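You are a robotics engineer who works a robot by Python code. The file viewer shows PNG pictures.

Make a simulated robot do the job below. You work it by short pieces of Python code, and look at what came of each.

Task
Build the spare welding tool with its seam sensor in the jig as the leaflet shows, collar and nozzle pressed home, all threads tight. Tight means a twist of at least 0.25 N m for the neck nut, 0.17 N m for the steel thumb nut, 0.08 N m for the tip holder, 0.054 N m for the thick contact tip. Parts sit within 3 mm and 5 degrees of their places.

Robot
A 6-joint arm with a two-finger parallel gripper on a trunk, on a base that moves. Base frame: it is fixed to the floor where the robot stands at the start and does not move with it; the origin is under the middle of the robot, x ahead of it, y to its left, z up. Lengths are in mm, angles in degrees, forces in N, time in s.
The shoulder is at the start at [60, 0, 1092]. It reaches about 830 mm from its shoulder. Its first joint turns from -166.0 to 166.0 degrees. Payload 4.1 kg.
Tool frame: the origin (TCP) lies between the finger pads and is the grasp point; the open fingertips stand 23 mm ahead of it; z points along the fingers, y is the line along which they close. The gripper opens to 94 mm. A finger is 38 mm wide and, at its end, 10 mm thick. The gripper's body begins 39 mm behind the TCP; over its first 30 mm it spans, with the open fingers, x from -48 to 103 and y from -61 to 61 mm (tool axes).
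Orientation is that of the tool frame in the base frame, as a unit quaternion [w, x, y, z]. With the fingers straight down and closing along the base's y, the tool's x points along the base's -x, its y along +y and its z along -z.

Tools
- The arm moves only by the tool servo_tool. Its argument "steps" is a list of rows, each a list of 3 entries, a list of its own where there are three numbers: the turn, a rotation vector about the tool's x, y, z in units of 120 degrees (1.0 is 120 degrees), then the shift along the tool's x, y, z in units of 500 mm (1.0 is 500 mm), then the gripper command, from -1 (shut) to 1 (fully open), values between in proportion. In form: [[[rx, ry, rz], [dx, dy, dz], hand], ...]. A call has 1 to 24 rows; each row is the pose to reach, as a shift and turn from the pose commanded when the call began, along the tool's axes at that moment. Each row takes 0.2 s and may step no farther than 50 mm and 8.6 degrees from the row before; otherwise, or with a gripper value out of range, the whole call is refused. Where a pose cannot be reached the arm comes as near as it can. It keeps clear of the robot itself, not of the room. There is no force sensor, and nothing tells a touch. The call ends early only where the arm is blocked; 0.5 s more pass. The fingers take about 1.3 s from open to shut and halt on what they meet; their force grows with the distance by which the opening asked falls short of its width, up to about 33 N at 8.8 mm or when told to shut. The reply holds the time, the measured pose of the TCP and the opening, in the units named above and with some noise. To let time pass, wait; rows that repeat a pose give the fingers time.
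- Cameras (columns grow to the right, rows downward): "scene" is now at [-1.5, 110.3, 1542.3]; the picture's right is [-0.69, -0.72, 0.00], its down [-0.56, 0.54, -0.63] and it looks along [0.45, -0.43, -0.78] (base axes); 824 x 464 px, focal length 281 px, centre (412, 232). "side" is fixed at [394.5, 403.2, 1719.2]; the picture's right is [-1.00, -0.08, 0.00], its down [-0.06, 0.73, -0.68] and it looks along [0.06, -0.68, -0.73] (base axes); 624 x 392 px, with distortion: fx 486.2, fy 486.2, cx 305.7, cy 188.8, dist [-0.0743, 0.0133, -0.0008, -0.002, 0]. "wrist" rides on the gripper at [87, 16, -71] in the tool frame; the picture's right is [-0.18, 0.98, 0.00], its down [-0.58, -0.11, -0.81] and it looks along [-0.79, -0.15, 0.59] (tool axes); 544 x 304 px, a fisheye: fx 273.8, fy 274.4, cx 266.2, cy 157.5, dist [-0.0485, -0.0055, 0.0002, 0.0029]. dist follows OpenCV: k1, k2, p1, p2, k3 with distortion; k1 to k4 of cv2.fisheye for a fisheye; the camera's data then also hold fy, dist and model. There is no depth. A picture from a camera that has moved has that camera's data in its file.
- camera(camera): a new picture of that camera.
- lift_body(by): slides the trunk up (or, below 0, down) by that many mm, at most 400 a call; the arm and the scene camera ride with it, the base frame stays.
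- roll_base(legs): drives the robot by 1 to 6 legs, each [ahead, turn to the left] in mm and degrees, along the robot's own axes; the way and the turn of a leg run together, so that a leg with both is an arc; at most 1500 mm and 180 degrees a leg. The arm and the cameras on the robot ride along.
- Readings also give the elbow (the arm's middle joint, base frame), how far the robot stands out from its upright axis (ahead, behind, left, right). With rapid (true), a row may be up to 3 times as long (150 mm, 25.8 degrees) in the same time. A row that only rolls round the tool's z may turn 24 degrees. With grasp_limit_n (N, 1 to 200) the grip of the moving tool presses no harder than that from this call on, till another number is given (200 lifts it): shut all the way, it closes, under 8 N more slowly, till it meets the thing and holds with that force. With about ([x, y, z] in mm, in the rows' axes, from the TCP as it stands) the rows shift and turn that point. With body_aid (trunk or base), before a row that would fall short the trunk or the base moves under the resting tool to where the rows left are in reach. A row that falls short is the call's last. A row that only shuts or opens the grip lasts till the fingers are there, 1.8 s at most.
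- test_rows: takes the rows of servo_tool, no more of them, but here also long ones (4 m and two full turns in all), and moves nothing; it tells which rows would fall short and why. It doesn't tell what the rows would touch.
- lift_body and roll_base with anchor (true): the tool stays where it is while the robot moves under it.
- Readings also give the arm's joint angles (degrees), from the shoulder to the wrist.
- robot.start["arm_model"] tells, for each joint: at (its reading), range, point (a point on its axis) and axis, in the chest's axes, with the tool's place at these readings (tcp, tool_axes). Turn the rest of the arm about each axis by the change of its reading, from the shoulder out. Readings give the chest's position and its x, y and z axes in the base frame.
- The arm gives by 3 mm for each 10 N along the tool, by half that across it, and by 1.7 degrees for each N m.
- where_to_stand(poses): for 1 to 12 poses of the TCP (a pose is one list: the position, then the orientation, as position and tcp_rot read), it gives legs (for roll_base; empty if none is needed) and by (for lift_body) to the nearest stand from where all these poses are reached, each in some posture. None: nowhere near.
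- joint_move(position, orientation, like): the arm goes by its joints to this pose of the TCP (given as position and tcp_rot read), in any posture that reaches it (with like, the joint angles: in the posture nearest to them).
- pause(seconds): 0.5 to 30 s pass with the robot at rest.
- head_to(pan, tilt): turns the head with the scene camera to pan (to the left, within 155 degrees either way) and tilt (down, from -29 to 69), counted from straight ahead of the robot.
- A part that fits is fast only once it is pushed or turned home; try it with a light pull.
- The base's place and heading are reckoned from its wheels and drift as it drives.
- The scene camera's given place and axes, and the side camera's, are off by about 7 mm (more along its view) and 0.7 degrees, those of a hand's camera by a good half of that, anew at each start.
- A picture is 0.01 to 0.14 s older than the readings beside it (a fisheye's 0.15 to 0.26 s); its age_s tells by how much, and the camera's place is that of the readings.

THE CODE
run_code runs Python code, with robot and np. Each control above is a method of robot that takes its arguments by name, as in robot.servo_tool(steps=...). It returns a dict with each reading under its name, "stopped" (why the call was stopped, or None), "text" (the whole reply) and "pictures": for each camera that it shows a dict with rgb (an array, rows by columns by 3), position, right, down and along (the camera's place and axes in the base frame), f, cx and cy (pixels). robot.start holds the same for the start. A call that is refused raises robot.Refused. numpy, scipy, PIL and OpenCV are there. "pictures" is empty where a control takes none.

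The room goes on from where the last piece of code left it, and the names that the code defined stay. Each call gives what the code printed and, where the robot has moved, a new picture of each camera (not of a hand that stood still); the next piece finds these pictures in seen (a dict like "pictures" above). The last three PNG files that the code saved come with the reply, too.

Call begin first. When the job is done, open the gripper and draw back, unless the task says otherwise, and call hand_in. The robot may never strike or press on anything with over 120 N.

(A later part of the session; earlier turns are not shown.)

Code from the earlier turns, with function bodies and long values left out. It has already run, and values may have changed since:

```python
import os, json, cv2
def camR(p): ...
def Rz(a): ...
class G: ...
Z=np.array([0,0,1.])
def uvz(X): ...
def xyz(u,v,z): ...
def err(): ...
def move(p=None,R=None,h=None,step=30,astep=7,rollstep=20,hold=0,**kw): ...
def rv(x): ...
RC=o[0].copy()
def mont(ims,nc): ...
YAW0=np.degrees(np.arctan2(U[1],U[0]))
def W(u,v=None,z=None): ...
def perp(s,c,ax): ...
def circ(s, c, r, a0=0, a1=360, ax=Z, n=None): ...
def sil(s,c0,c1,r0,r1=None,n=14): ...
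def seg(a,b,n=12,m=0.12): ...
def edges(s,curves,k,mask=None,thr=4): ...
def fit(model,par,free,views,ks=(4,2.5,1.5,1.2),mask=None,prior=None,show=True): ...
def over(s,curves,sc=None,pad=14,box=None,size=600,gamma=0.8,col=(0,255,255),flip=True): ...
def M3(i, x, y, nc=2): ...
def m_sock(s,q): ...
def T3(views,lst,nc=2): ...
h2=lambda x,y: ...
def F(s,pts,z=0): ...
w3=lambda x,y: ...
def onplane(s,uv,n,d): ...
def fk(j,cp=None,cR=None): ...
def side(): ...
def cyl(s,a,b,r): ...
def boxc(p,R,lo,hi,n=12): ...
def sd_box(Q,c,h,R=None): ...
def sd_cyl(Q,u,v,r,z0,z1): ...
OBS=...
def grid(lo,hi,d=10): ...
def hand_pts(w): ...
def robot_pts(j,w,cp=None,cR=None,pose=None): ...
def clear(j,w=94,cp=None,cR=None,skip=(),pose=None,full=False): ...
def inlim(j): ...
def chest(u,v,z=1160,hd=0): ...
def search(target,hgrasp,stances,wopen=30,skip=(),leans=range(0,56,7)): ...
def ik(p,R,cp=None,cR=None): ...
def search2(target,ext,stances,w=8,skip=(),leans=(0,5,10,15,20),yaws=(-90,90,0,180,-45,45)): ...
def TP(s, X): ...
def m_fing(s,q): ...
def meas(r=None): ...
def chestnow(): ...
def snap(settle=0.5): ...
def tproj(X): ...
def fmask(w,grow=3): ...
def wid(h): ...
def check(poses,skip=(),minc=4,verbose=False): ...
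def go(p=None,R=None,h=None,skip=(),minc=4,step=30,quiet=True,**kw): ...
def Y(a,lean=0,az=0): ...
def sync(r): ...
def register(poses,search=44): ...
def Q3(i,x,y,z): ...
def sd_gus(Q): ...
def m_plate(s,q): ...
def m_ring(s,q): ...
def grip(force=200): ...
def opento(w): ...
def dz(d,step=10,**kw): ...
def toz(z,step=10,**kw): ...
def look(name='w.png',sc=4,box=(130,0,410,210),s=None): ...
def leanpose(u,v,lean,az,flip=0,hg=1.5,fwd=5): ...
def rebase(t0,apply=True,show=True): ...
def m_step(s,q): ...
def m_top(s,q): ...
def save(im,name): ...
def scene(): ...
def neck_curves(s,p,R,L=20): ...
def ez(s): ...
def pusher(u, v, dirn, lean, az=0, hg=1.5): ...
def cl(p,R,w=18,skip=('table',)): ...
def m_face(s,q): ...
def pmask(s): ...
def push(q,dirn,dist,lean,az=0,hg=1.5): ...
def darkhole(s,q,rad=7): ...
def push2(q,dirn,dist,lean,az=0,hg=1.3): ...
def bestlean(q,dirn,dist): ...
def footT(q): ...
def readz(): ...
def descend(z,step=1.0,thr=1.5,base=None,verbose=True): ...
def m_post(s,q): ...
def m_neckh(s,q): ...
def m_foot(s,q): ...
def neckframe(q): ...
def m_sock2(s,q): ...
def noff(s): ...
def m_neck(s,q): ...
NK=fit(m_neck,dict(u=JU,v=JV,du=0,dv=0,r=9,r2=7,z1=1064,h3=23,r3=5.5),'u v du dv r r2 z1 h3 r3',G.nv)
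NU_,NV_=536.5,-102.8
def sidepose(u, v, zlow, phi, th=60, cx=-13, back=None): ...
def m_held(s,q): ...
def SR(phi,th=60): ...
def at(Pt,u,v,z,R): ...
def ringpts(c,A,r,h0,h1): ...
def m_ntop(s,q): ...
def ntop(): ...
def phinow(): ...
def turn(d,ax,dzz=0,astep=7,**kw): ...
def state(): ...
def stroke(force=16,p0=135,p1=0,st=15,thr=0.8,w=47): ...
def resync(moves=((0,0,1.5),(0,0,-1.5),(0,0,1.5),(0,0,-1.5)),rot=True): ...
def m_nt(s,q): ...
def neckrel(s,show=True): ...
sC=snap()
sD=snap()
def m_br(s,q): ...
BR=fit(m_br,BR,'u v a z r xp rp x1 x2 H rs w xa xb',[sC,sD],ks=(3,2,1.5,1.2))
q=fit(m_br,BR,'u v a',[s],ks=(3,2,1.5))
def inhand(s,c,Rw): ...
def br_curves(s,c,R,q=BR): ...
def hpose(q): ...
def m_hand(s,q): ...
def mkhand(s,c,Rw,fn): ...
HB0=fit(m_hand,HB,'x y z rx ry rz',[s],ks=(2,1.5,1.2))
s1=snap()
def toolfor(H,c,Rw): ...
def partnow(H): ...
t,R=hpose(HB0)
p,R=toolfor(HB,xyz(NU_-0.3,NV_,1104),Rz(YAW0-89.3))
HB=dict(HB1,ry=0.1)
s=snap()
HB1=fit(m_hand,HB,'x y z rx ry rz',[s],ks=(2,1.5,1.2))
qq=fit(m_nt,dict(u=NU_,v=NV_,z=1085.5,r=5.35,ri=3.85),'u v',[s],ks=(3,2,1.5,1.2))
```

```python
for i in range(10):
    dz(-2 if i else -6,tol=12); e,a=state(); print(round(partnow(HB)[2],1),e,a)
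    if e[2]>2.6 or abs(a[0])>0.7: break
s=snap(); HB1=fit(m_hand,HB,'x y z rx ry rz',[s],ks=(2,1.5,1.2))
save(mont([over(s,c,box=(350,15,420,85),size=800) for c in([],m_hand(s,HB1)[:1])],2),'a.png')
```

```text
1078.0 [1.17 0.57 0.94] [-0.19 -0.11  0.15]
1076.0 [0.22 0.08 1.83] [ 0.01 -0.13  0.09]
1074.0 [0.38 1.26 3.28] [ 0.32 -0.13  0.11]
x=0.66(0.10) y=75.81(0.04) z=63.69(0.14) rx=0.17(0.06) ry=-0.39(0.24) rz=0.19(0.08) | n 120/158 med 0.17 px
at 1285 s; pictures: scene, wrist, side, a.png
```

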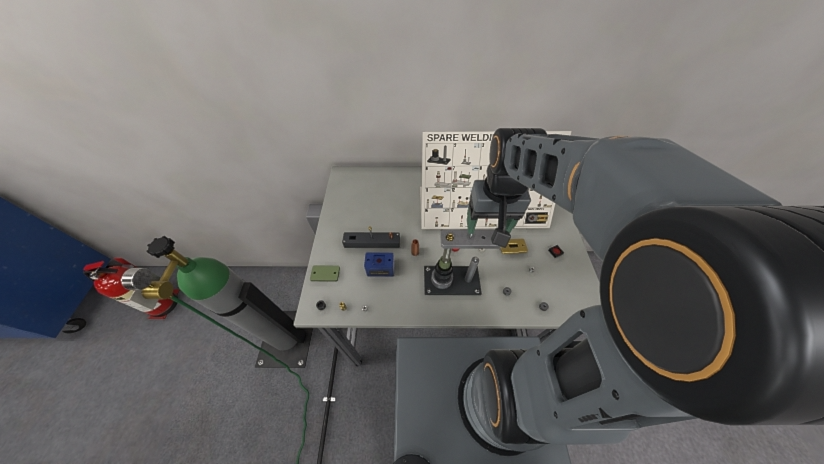

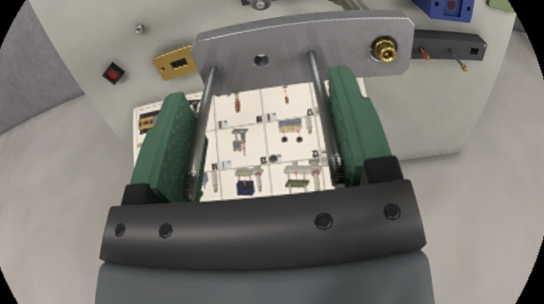

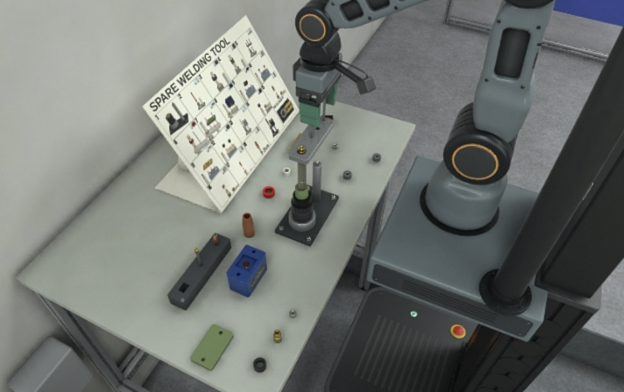

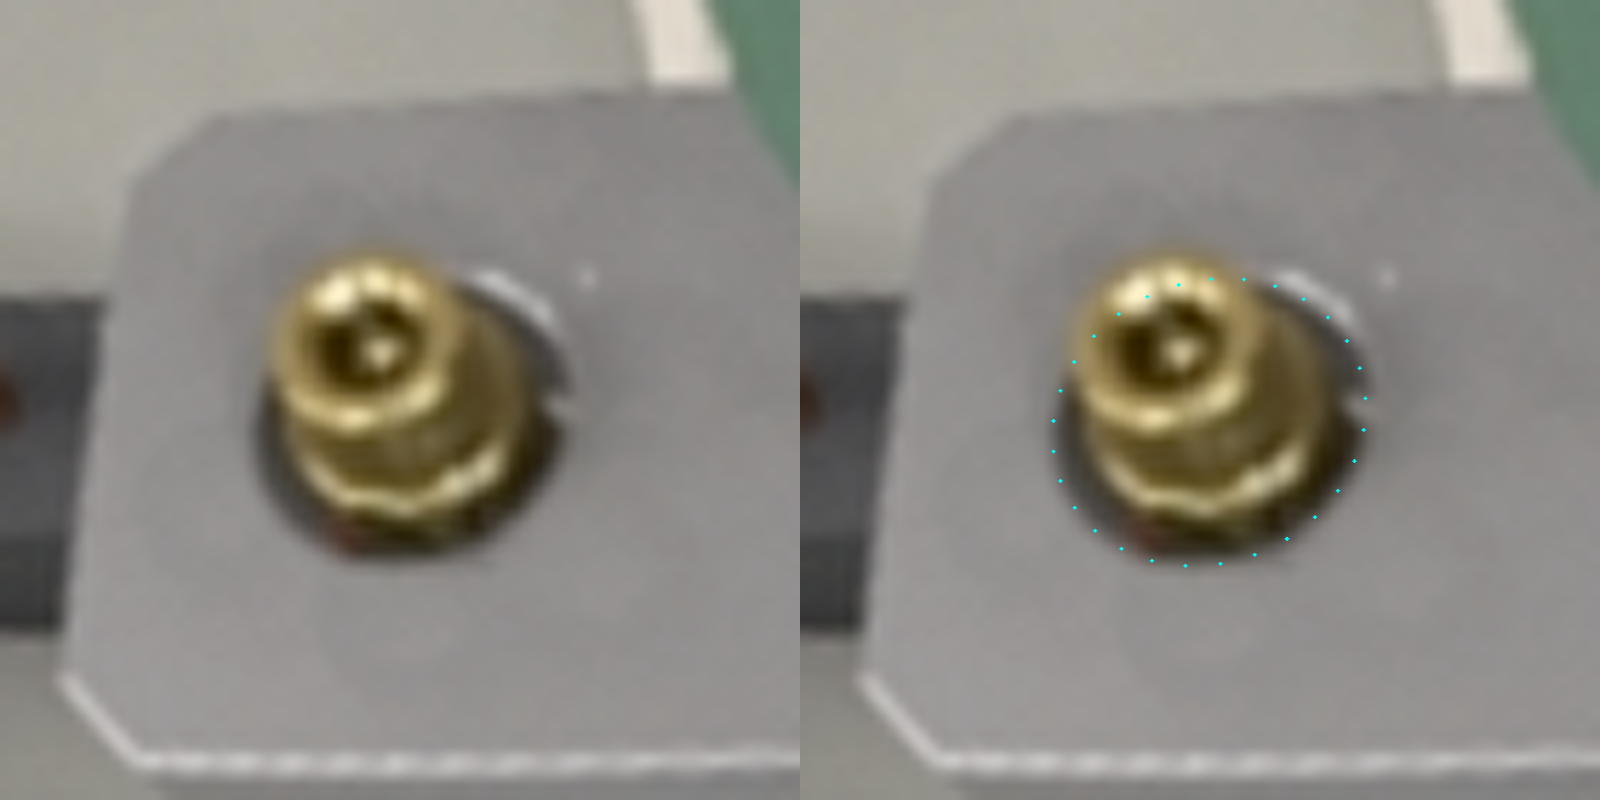

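```python
dz(0.5,tol=12); p0=G.p.copy(); e0,a0=state(); print(e0,a0)
def search(p0,e0,offs,drop=0.9):
    for o in offs:
        move(p0+xyz(o[0],o[1],0),quiet=True,tol=12); e,a=state(); print(o,e,a)
        if e[2]<e0[2]-drop: return True
    return False
ok=search(p0,e0,[(-0.7,0),(-0.7,-0.7),(0,-0.9),(0.7,-0.7),(0.9,0),(0.7,0.7),(0,0.9),(-0.7,0.7),(-1.3,0)],1.0)
s=snap(); save(mont([over(s,c,box=(350,15,420,85),size=800) for c in([],m_hand(s,HB1)[:1])],2),'a.png')
```

```text
[0.36 1.29 2.78] [ 0.31 -0.13  0.11]
(-0.7, 0) [1.06 1.29 2.78] [ 0.31 -0.13  0.11]
(-0.7, -0.7) [1.24 0.85 1.97] [ 0.62 -0.24  0.01]
(0, -0.9) [0.43 1.01 1.96] [ 0.62 -0.23  0.01]
(0.7, -0.7) [-0.06  0.38  1.87] [ 0.63 -0.03  0.19]
(0.9, 0) [-0.5   0.34  2.76] [0.51 0.01 0.28]
(0.7, 0.7) [ 0.32 -1.3   3.21] [0.3  0.03 0.26]
(0, 0.9) [0.16 0.24 2.97] [ 0.23 -0.05  0.13]
(-0.7, 0.7) [0.65 0.55 2.65] [ 0.26 -0.24 -0.01]
(-1.3, 0) [0.3  0.27 2.68] [ 0.45 -0.31 -0.06]
at 1295 s; pictures: scene, wrist, side, a.png
```

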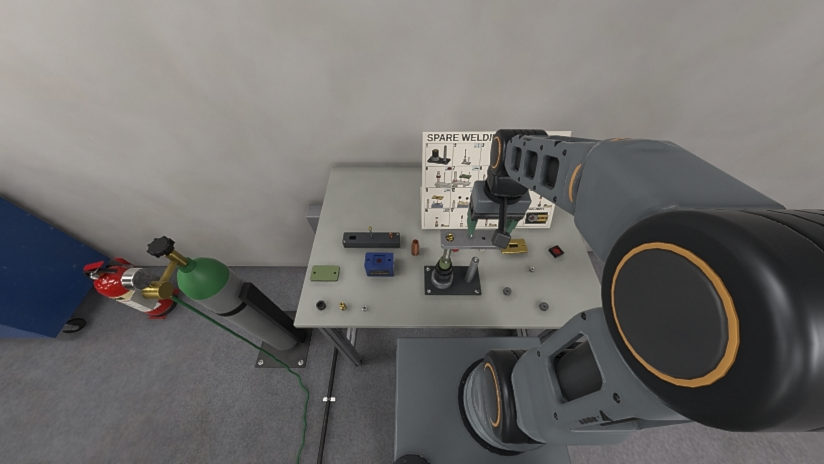

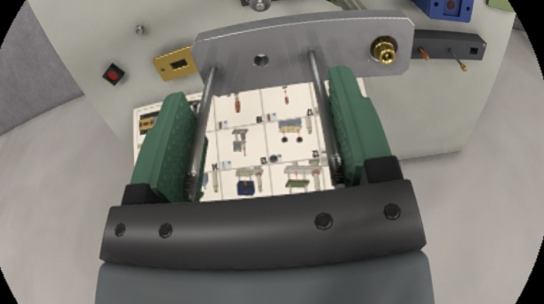

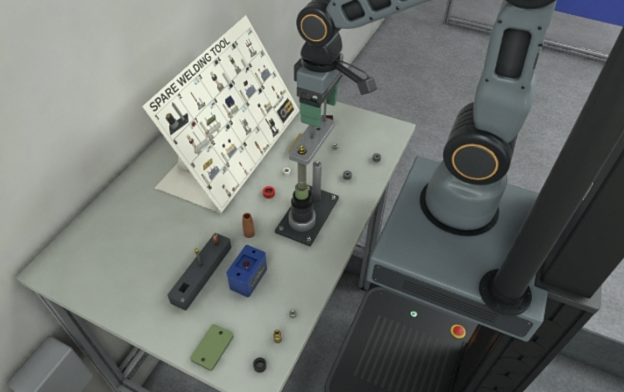

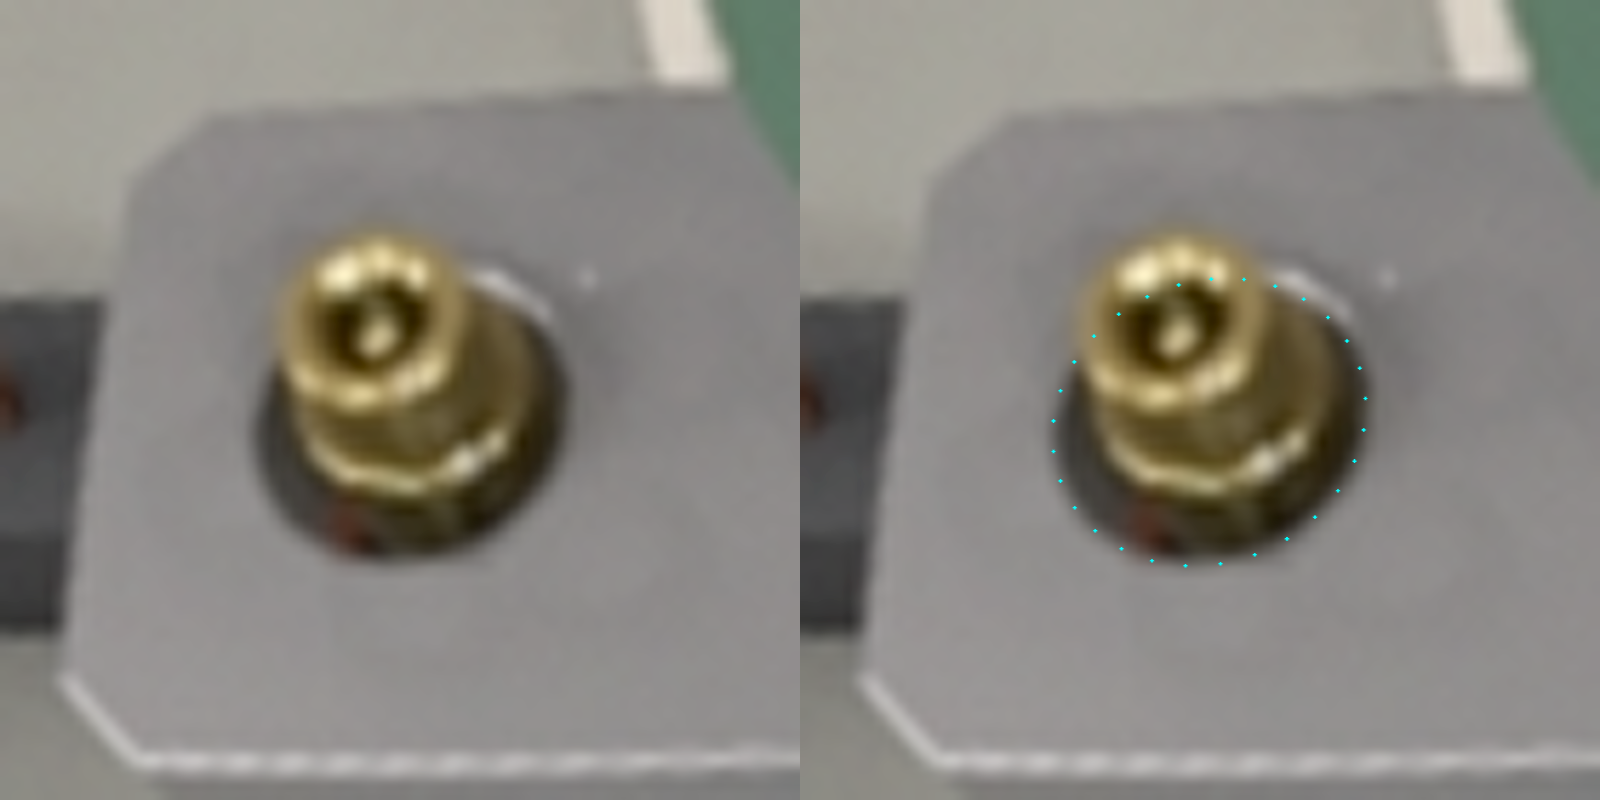

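```python
ims=[]
for o in [(-1.2,-1.0),(-1.0,-1.7),(-0.3,-1.7),(-1.8,-1.7)]:
    move(p0+xyz(o[0],o[1],0),quiet=True,tol=12); e,a=state(); print(o,e,a); s=snap(0); ims.append(over(s,m_hand(s,HB1)[:1],box=(360,20,410,70),size=470))
    if e[2]<1.5 and a[0]<0.2: break
save(mont(ims,4),'a.png')
```

```text
(-1.2, -1.0) [0.19 1.27 2.67] [ 0.45 -0.3  -0.06]
(-1.0, -1.7) [-0.09  2.47  2.76] [ 0.59 -0.27  0.01]
(-0.3, -1.7) [-0.44  0.79  1.92] [ 0.63 -0.12  0.14]
(-1.8, -1.7) [0.46 0.59 0.89] [ 0.62 -0.33 -0.03]
at 1298 s; pictures: scene, wrist, side, a.png
```

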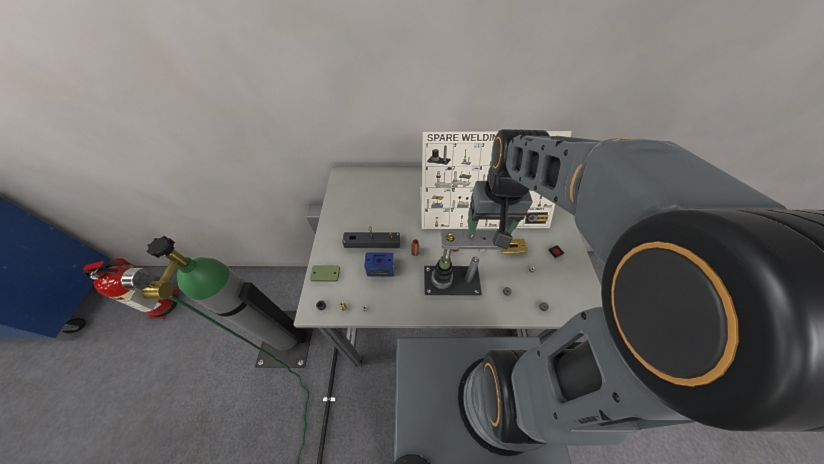

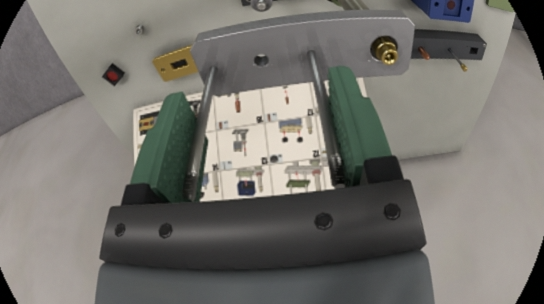

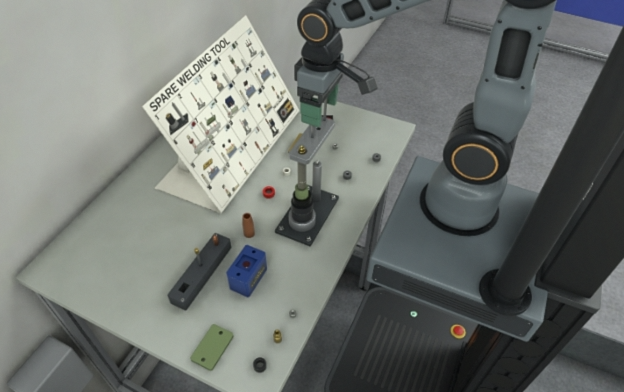

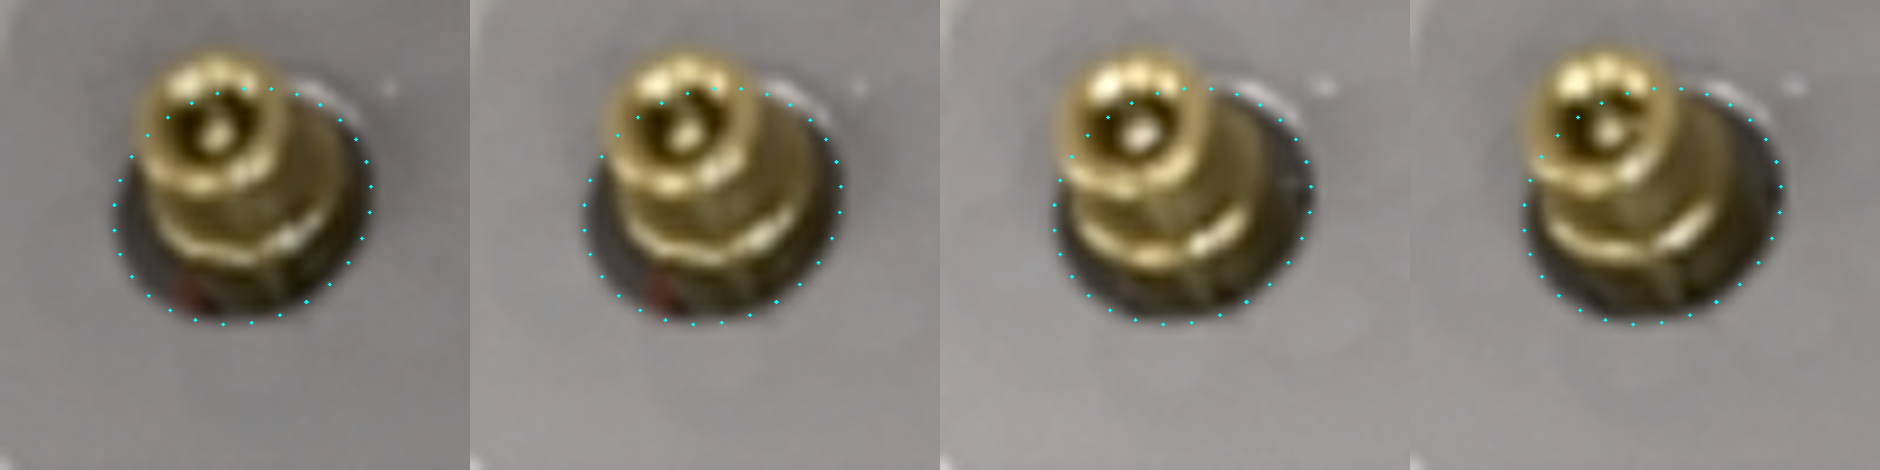

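```python
ims=[]
for o in [(-1.1,-1.1,0),(-1.1,-1.1,-1.5),(-1.1,-1.1,-3)]:
    move(p0+xyz(*o),quiet=True,tol=12); e,a=state(); print(o,e,a); s=snap(0); ims.append(over(s,m_hand(s,HB1)[:1],box=(360,20,410,70),size=470))
    if e[2]>3: break
save(mont(ims,4),'a.png')
```

```text
(-1.1, -1.1, 0) [ 0.83 -0.25  2.76] [ 0.34 -0.16  0.12]
(-1.1, -1.1, -1.5) [ 0.58 -0.35  3.25] [ 0.67 -0.26  0.16]
at 1300 s; pictures: scene, wrist, side, a.png
```

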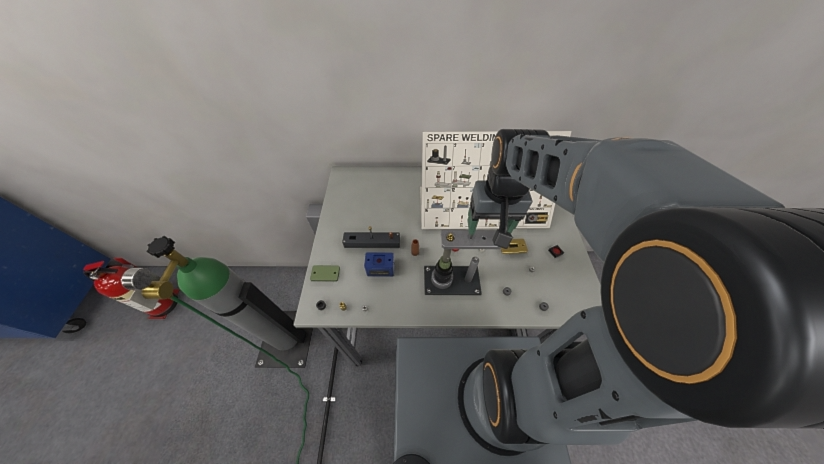

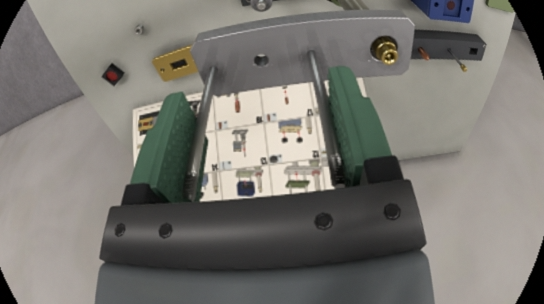

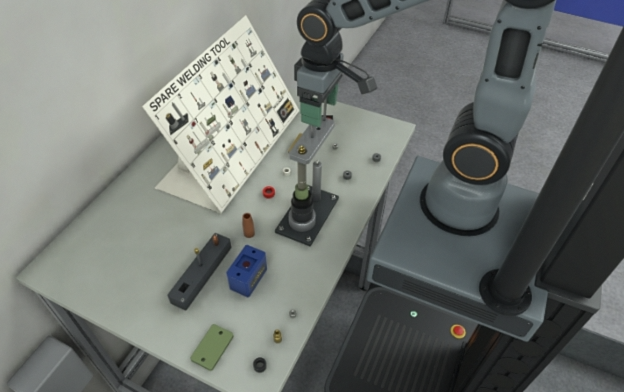

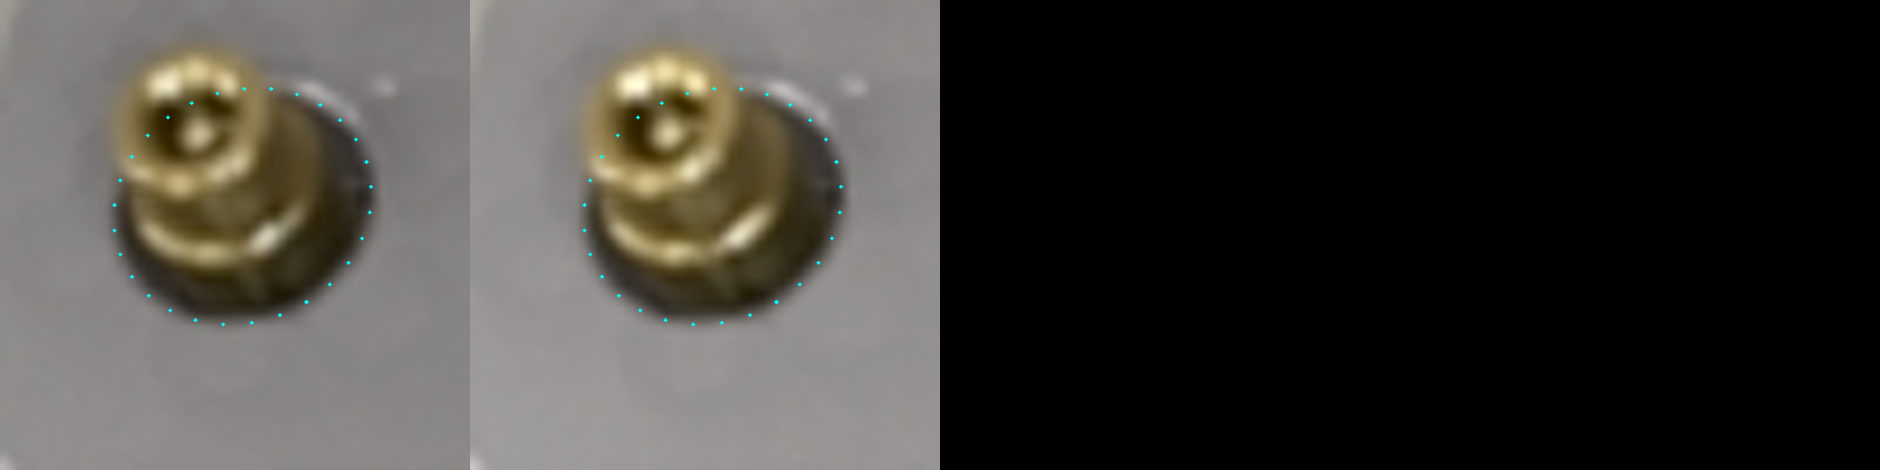

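```python
sK=s
dz(2.5,tol=12); print(state())
def m_brt(s,q):
    R=Rz(YAW0+BR['a']); c=W(q['u'],q['v'],BR['z']); P=lambda x,y=0,z=0:c+R@np.array([x,y,z])
    sg=np.sign((s['position']-c)@R[:,1]); w=q['w']/2
    return [seg(P(-14,sg*w,-q['t']),P(110,sg*w,-q['t']),30),seg(P(-14,sg*w,0),P(110,sg*w,0),30),seg(P(-14,-sg*w,0),P(110,-sg*w,0),30)]
for a in (sC,sD): fit(m_brt,dict(BR,t=11.5),'t v w',[a],ks=(2,1.5,1.2),prior=dict(w=0.3))
def m_nrel(s,q):
    t,R=hpose(HB1); Rw=camR(s)@RC.T; c=TP(s,t)+xyz(q['du'],q['dv'],0); a=lambda h:c+Z*(q['h']+h)
    return [circ(s,a(0),q['r3'],110,250,n=14),circ(s,a(-q['h2']),q['r2'],-70,70,n=14)]+sil(s,a(-q['h2']-3),a(-q['h2']),q['r2'],n=4)+sil(s,a(-6),a(-1),q['r3'],n=4)
q=fit(m_nrel,dict(du=0,dv=0,h=11.5,h2=8,r2=7,r3=5.8),'du dv h2 r2 r3',[sK],ks=(2.5,1.5,1.2),prior=dict(r2=0.2,r3=0.3,h2=1))
save(mont([over(sK,m_nrel(sK,q),box=(360,20,410,70),size=700),over(sC,m_brt(sC,dict(BR,t=11.5)),size=1100)],2),'a.png')
```

```text
(array([1.02, 0.87, 1.03]), array([ 0.33, -0.17,  0.07]))
t=11.96(0.21) v=-457.75(0.06) w=42.95(0.11) | n 89/90 med 0.08 px
t=11.37(0.25) v=-457.88(0.08) w=44.68(0.16) | n 82/90 med 0.15 px
du=-1.96(0.14) dv=-1.30(0.11) h2=5.08(0.29) r2=6.71(0.10) r3=5.30(0.12) | n 40/44 med 0.10 px
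at 1301 s; pictures: scene, wrist, side, a.png
```

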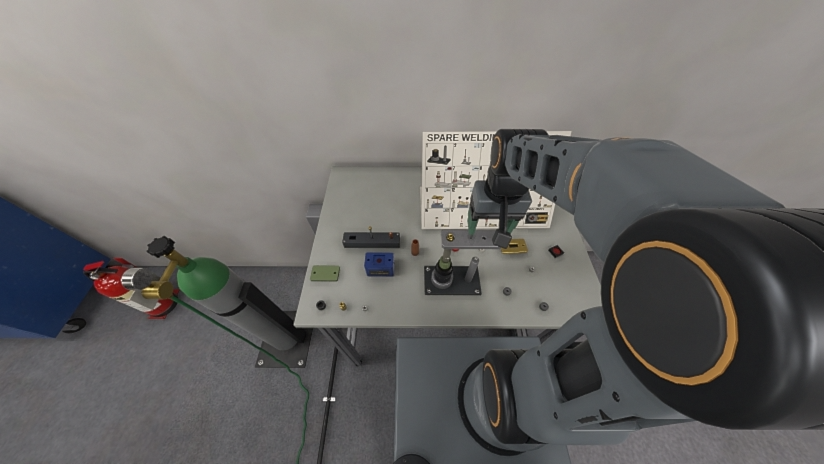

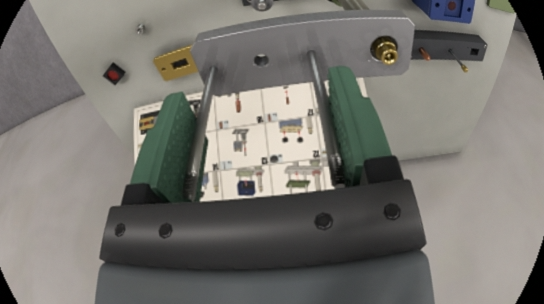

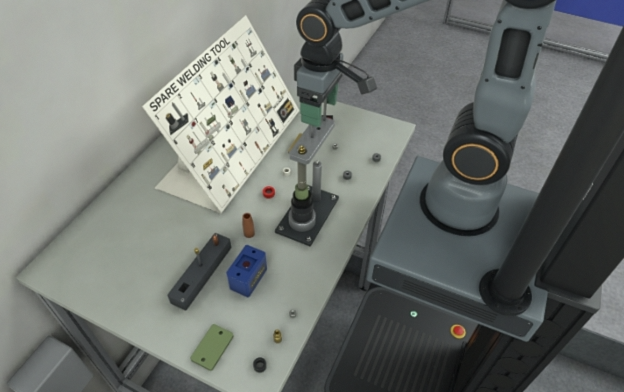

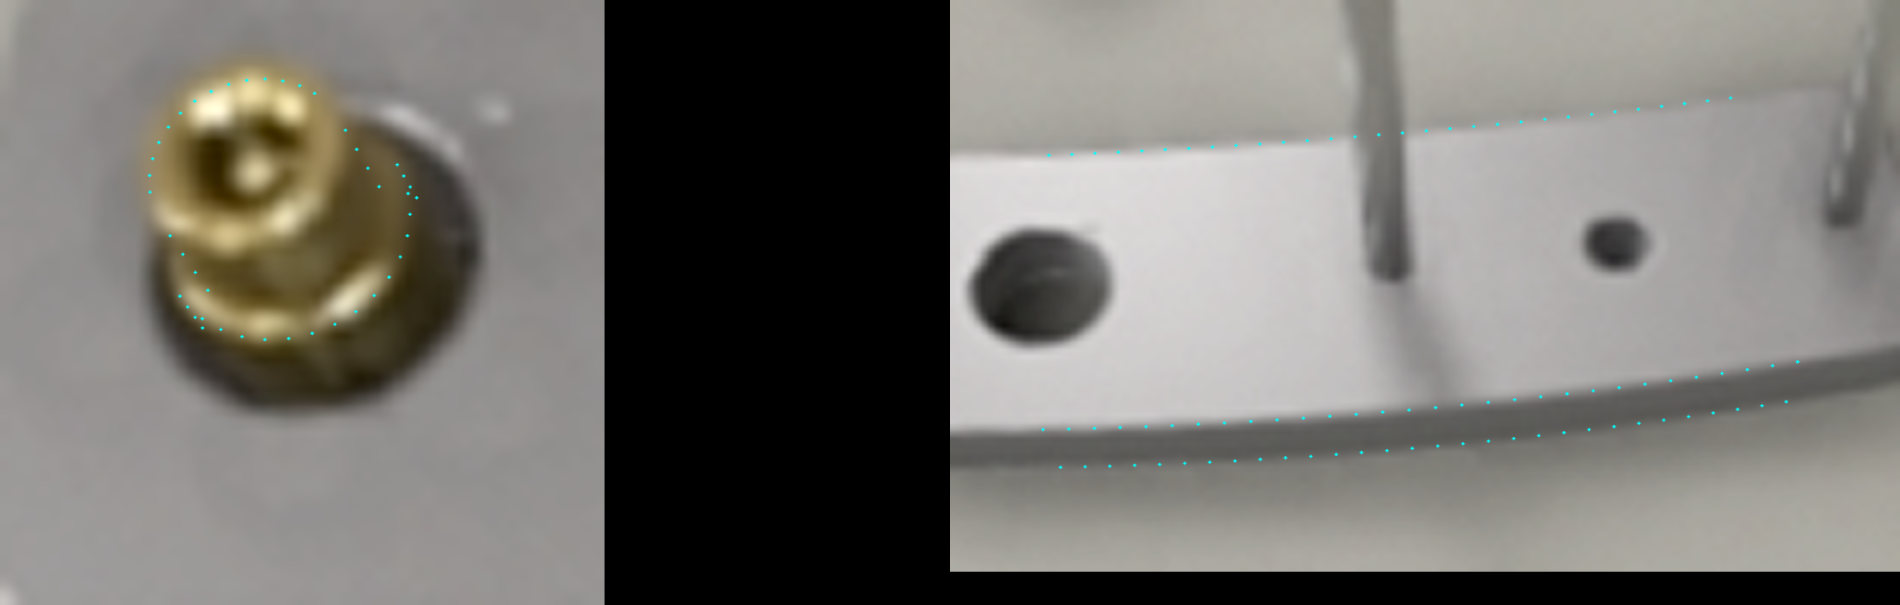

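```python
def rel(s,h=8):
    q=fit(m_nrel,dict(du=0,dv=0,h=h,h2=6,r2=6.9,r3=5.6),'du dv',[s],ks=(2.5,1.5,1.2),show=False); return np.array([q['du'],q['dv']]),q
print('D',rel(sK)[0])
ims=[]; o=np.array([-0.9,-0.9]); zt=p0[2]
for k in range(4):
    move(p0+xyz(o[0],o[1],4.5),quiet=True,tol=12); e1,a1=state()
    move(p0+xyz(o[0],o[1],-1.5),quiet=True,tol=12,step=1.5); e,a=state(); s=snap(0); r,q=rel(s); print(o,'up',e1,a1,'down',e,a,'rel',r)
    ims.append(over(s,m_hand(s,HB1)[:1]+m_nrel(s,q),box=(360,20,410,70),size=470))
    if e[2]<2.0 and a[0]<0.4: print('in?'); break
    o=o+np.clip(r,-0.7,0.7)
save(mont(ims,4),'a.png')
```

```text
D [0.9  0.58]
[-0.9 -0.9] up [0.41 0.44 0.74] [-0.17 -0.09  0.08] down [0.68 0.62 1.31] [-0.18 -0.1   0.07] rel [0.69 0.58]
in?
at 1304 s; pictures: scene, wrist, side, a.png
```

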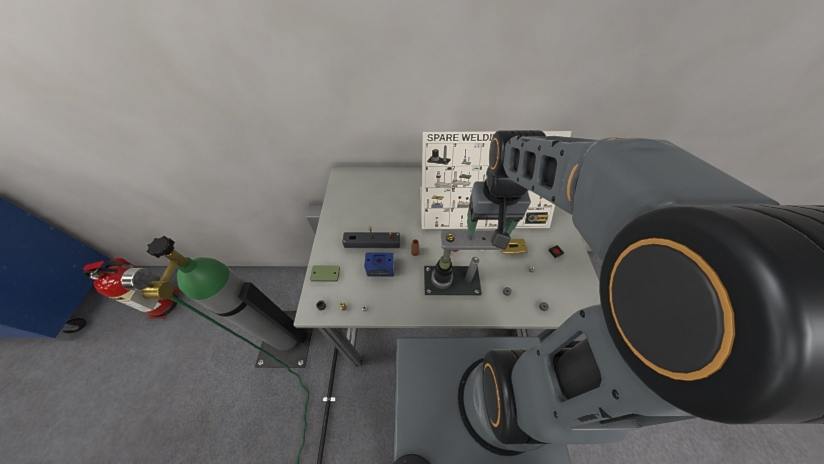

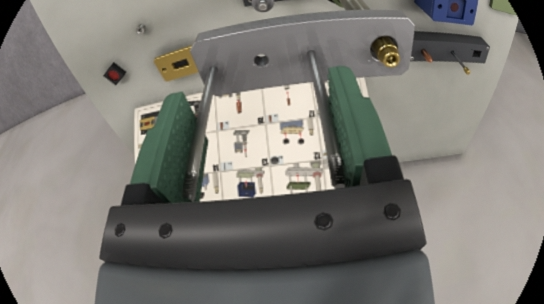

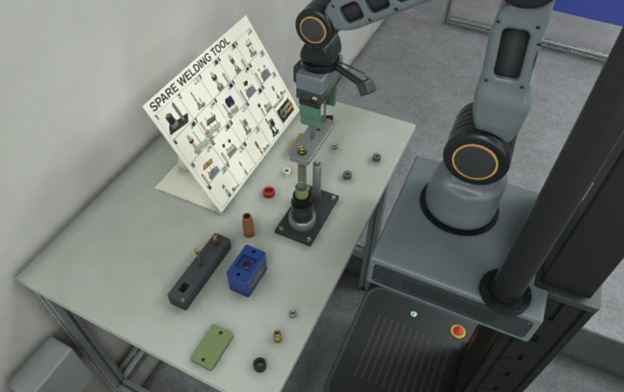

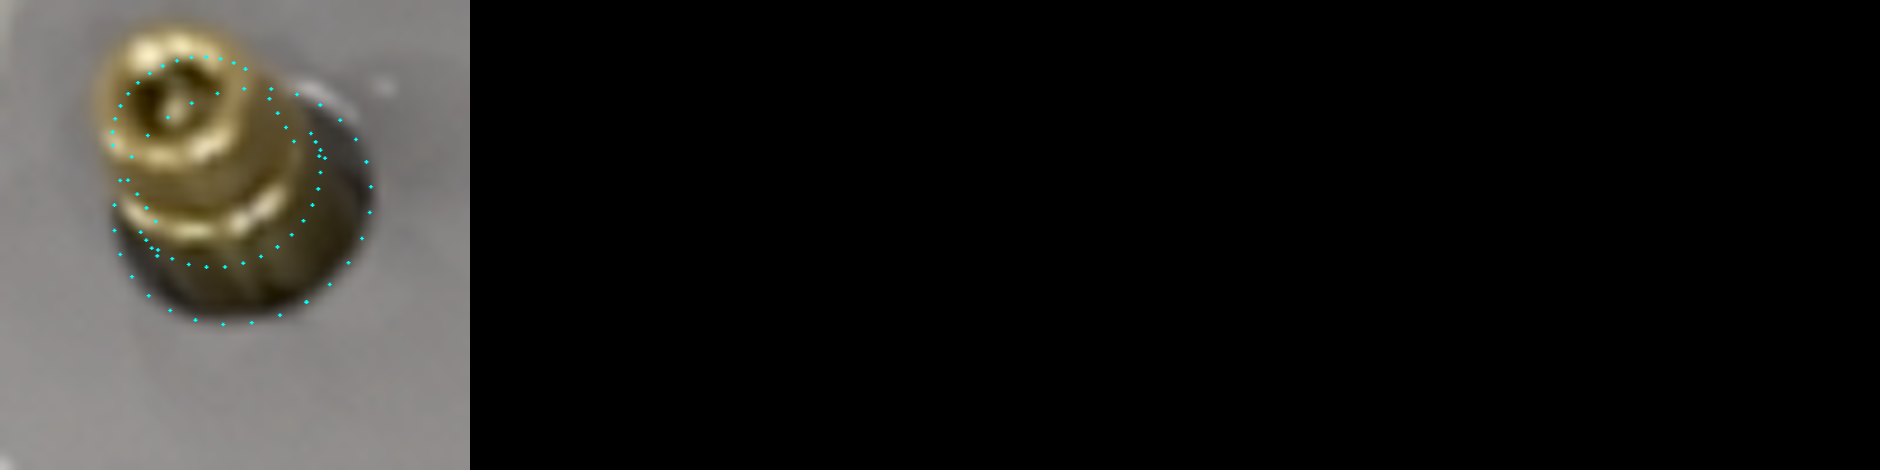

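```python
for z in (1066,1055,1040,1025,1012,1003):
    dz(z-partnow(HB)[2],6,tol=12); e,a=state(); print(z,e,a,cl(G.p,G.R,66)[:2])
    if e[2]>3.2: break
s=snap(); HB1=fit(m_hand,HB,'x y z rx ry rz',[s],ks=(2,1.5,1.2)); t,R=hpose(HB1); Rw=s['eR']@R
print('part angle',np.degrees(np.arctan2(Rw[1,0],Rw[0,0]))-YAW0,'up',uvz(Rw[:,2]),'hole',uvz(TP(s,t)),'small',uvz(TP(s,t+R@[75.6,0,0])))
s1=side(); s2=scene()
save(mont([over(s,m_hand(s,HB1),box=(170,0,450,150),size=1000),cv2.resize(s1['rgb'][110:250,240:380],None,fx=6,fy=6,interpolation=cv2.INTER_CUBIC)],2),'a.png')
```

```text
1066 [0.77 0.65 1.57] [-0.14 -0.08  0.07] [(34.0, 'neck', 'hand'), (111.7, 'box', 'upper')]
1055 [0.86 1.52 1.07] [-0.17 -0.08  0.08] [(28.7, 'neck', 'hand'), (111.7, 'box', 'upper')]
1040 [0.68 0.43 0.47] [ 0.11 -0.03  0.05] [(27.0, 'neck', 'hand'), (99.1, 'post', 'hand')]
1025 [0.75 0.05 0.74] [0.06 0.02 0.01] [(23.0, 'neck', 'hand'), (84.5, 'post', 'hand')]
1012 [0.07 1.74 0.93] [ 0.03 -0.1  -0.02] [(23.0, 'neck', 'hand'), (72.1, 'post', 'hand')]
1003 [-0.72  0.99  1.44] [ 0.03 -0.02  0.07] [(21.0, 'neck', 'hand'), (63.5, 'post', 'hand')]
x=0.72(0.12) y=75.83(0.05) z=63.74(0.17) rx=0.16(0.07) ry=-0.50(0.26) rz=0.06(0.08) | n 108/158 med 0.18 px
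part angle -89.24503240150823 up [-0.01  0.    1.  ] hole [ 534.09 -103.26 1004.01] small [ 535.09 -178.86 1004.16]
at 1312 s; pictures: scene, wrist, side, a.png
```

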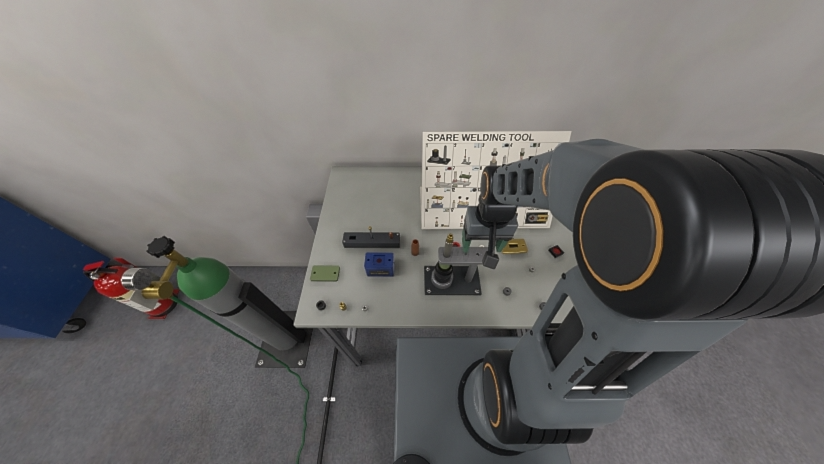

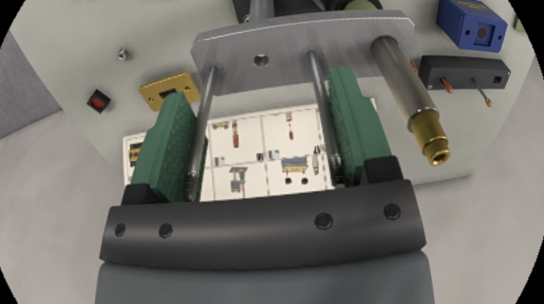

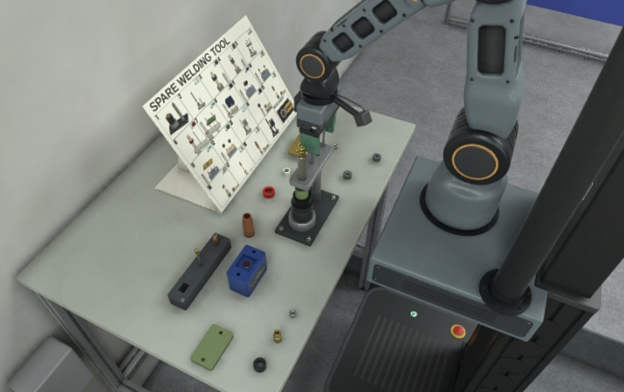

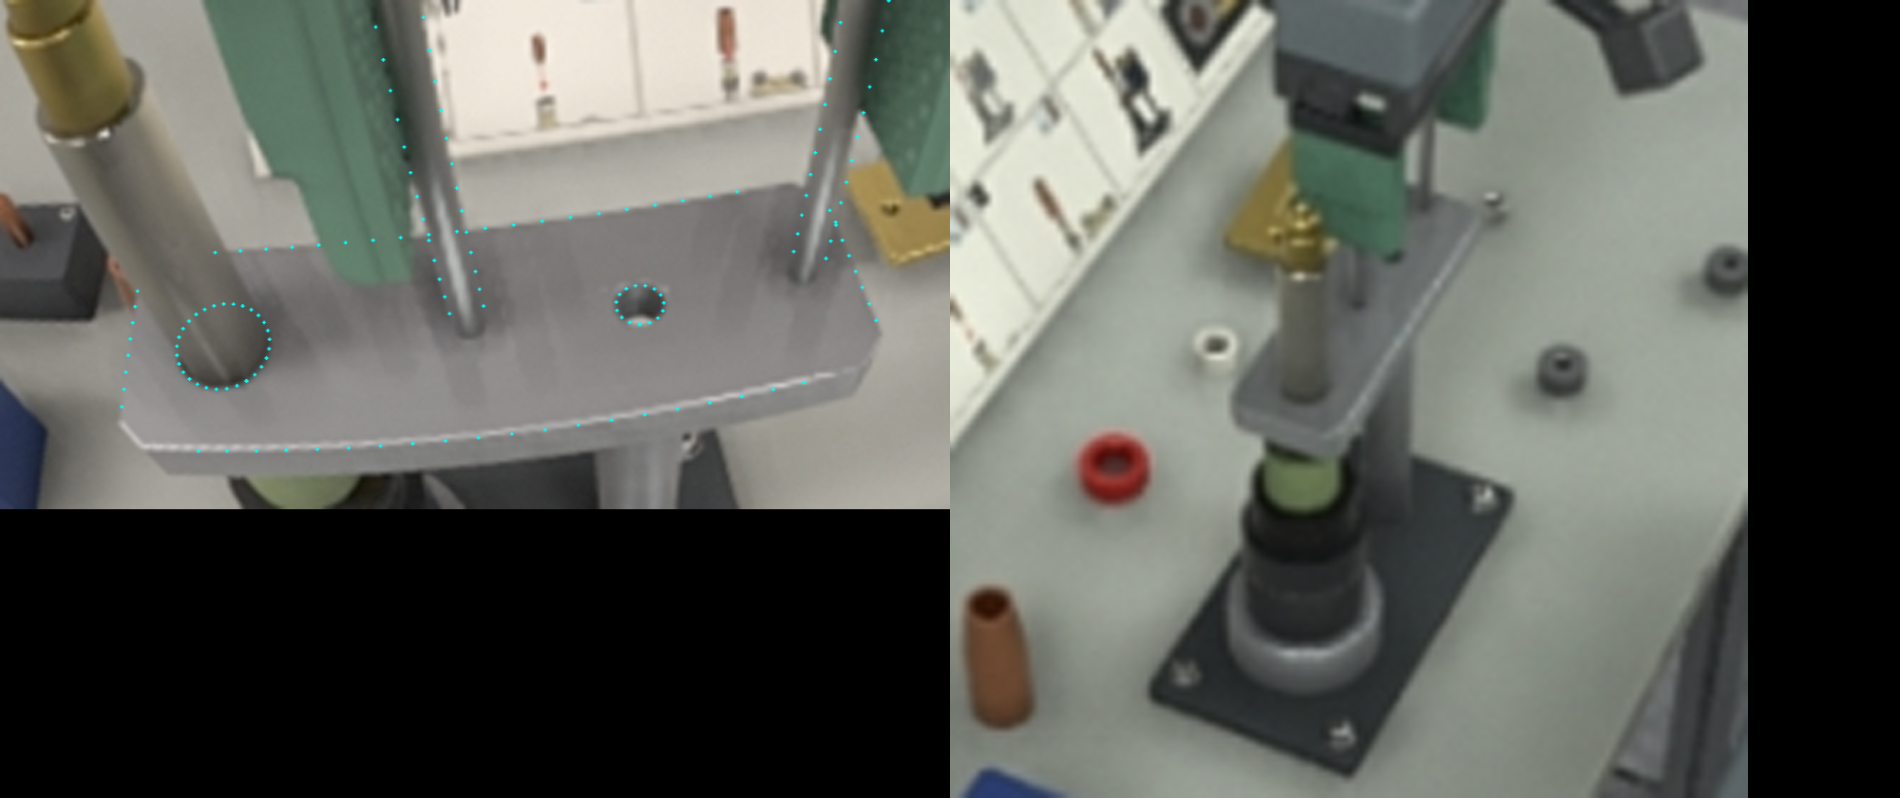

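```python
for i in range(14):
    dz(-1.5 if i else -4,tol=12); e,a=state(); print(round(partnow(HB)[2],1),e,a)
    if e[2]>3.0: break
s=snap(); s1=side()
save(mont([over(s,m_hand(s,HB1)[1:2],box=(235,35,290,85),size=800),cv2.resize(s1['rgb'][110:250,240:380],None,fx=6,fy=6,interpolation=cv2.INTER_CUBIC)],2),'a.png')
```

```text
999.0 [1.04 1.5  0.86] [0.02 0.   0.01]
997.5 [1.53 1.29 0.72] [0.04 0.02 0.08]
996.0 [0.26 1.55 0.65] [0.06 0.03 0.09]
994.5 [1.78 1.15 0.62] [-0.   -0.    0.05]
993.0 [0.85 1.55 1.56] [ 0.04 -0.    0.04]
991.5 [1.09 0.79 1.86] [-0.03 -0.13 -0.08]
990.0 [0.46 1.12 1.7 ] [-0.07 -0.03 -0.01]
988.5 [0.66 2.03 1.14] [ 0.06 -0.03  0.04]
987.0 [0.08 1.44 0.54] [0.02 0.01 0.07]
985.5 [0.19 1.48 1.92] [0.01 0.03 0.06]
984.0 [0.22 1.48 3.44] [-0.06  0.04  0.06]
at 1324 s; pictures: scene, wrist, side, a.png
```

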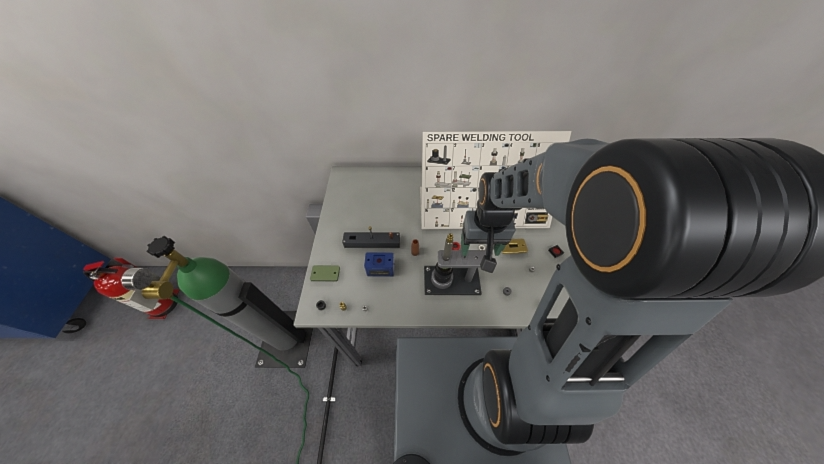

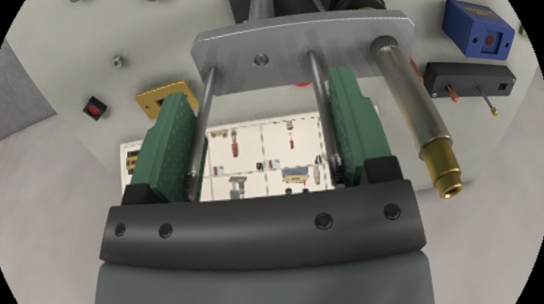

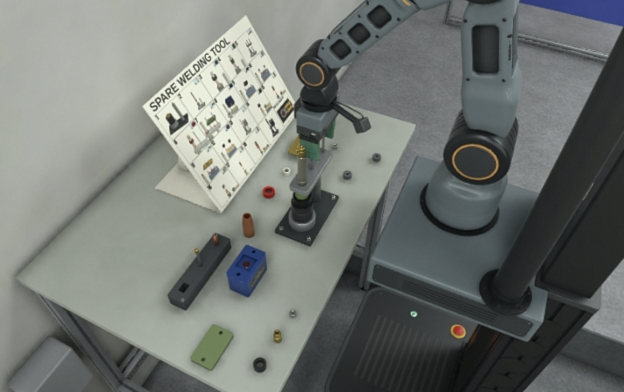

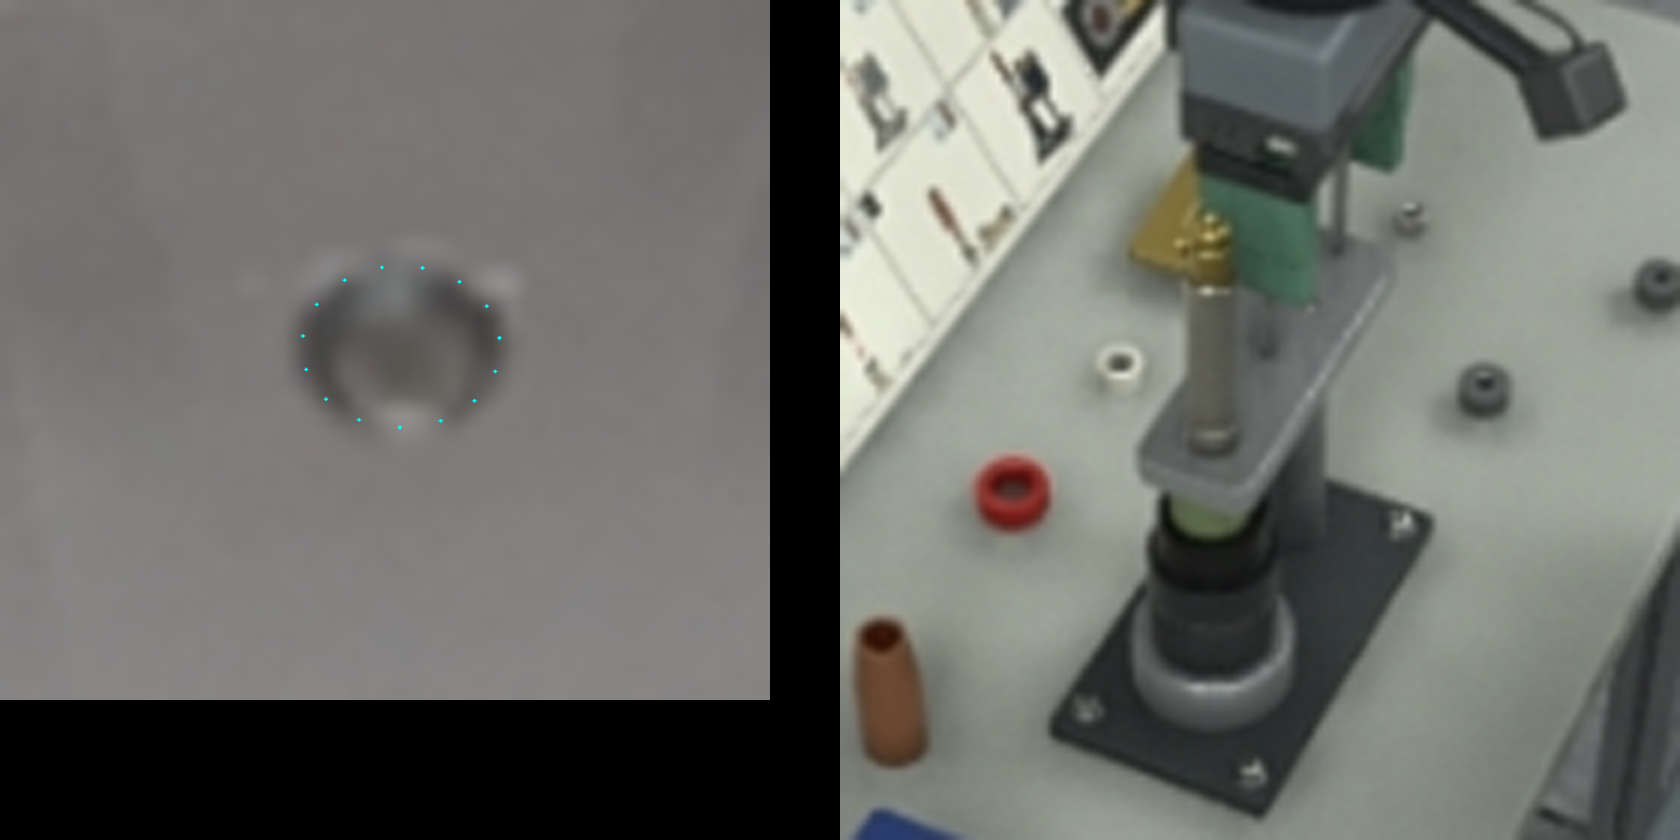

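```python
dz(2,tol=12); opento(76); G.held=None
s=snap(); BJ=fit(m_br,dict(BR,u=535.5,v=-102.8,z=987,a=-89.2),'u v z a',[s],ks=(3,2,1.5,1.2)); sA=s
print(go(G.p+Z*70,step=12,minc=2)); 
OBS['brj']=lambda Q: sd_box(Q,np.array((536.6,-150.5,981)),np.array((23,68,6)))
OBS['stud1']=lambda Q: sd_cyl(Q,536.6,-148.7,3,987,1076)
OBS['stud2']=lambda Q: sd_cyl(Q,537.4,-208.6,3,987,1076)
print(go(xyz(500,-170,1130),Y(0))); resync(); sB=snap()
for a in (sA,sB): fit(m_br,BJ,'u v z a',[a],ks=(3,2,1.5,1.2))
BJ=fit(m_br,BJ,'u v z a H',[sA,sB],ks=(2,1.5,1.2))
save(over(sB,m_br(sB,BJ),size=1200),'a.png')
```

```text
u=535.52(0.14) v=-102.45(0.06) z=986.35(0.21) a=-88.84(0.09) | n 102/160 med 0.29 px
(16.0, 'neck', 'hand', array([ 536.22, -179.78, 1061.34]))
(23.2, 'neck', 'hand', array([ 518.11, -174.89, 1124.84]))
resync [-0.11  0.44  1.45] [-0.05  0.21 -0.14] sd [0.47 0.69 0.31]
u=535.35(0.13) v=-102.66(0.07) z=986.59(0.16) a=-88.55(0.08) | n 102/160 med 0.32 px
u=535.32(0.19) v=-102.37(0.09) z=987.35(0.26) a=-88.87(0.11) | n 130/160 med 0.36 px
u=535.59(0.13) v=-102.41(0.05) z=986.42(0.19) a=-88.92(0.08) H=88.77(0.20) | n 232/320 med 0.33 px
at 1333 s; pictures: scene, wrist, side, a.png
```

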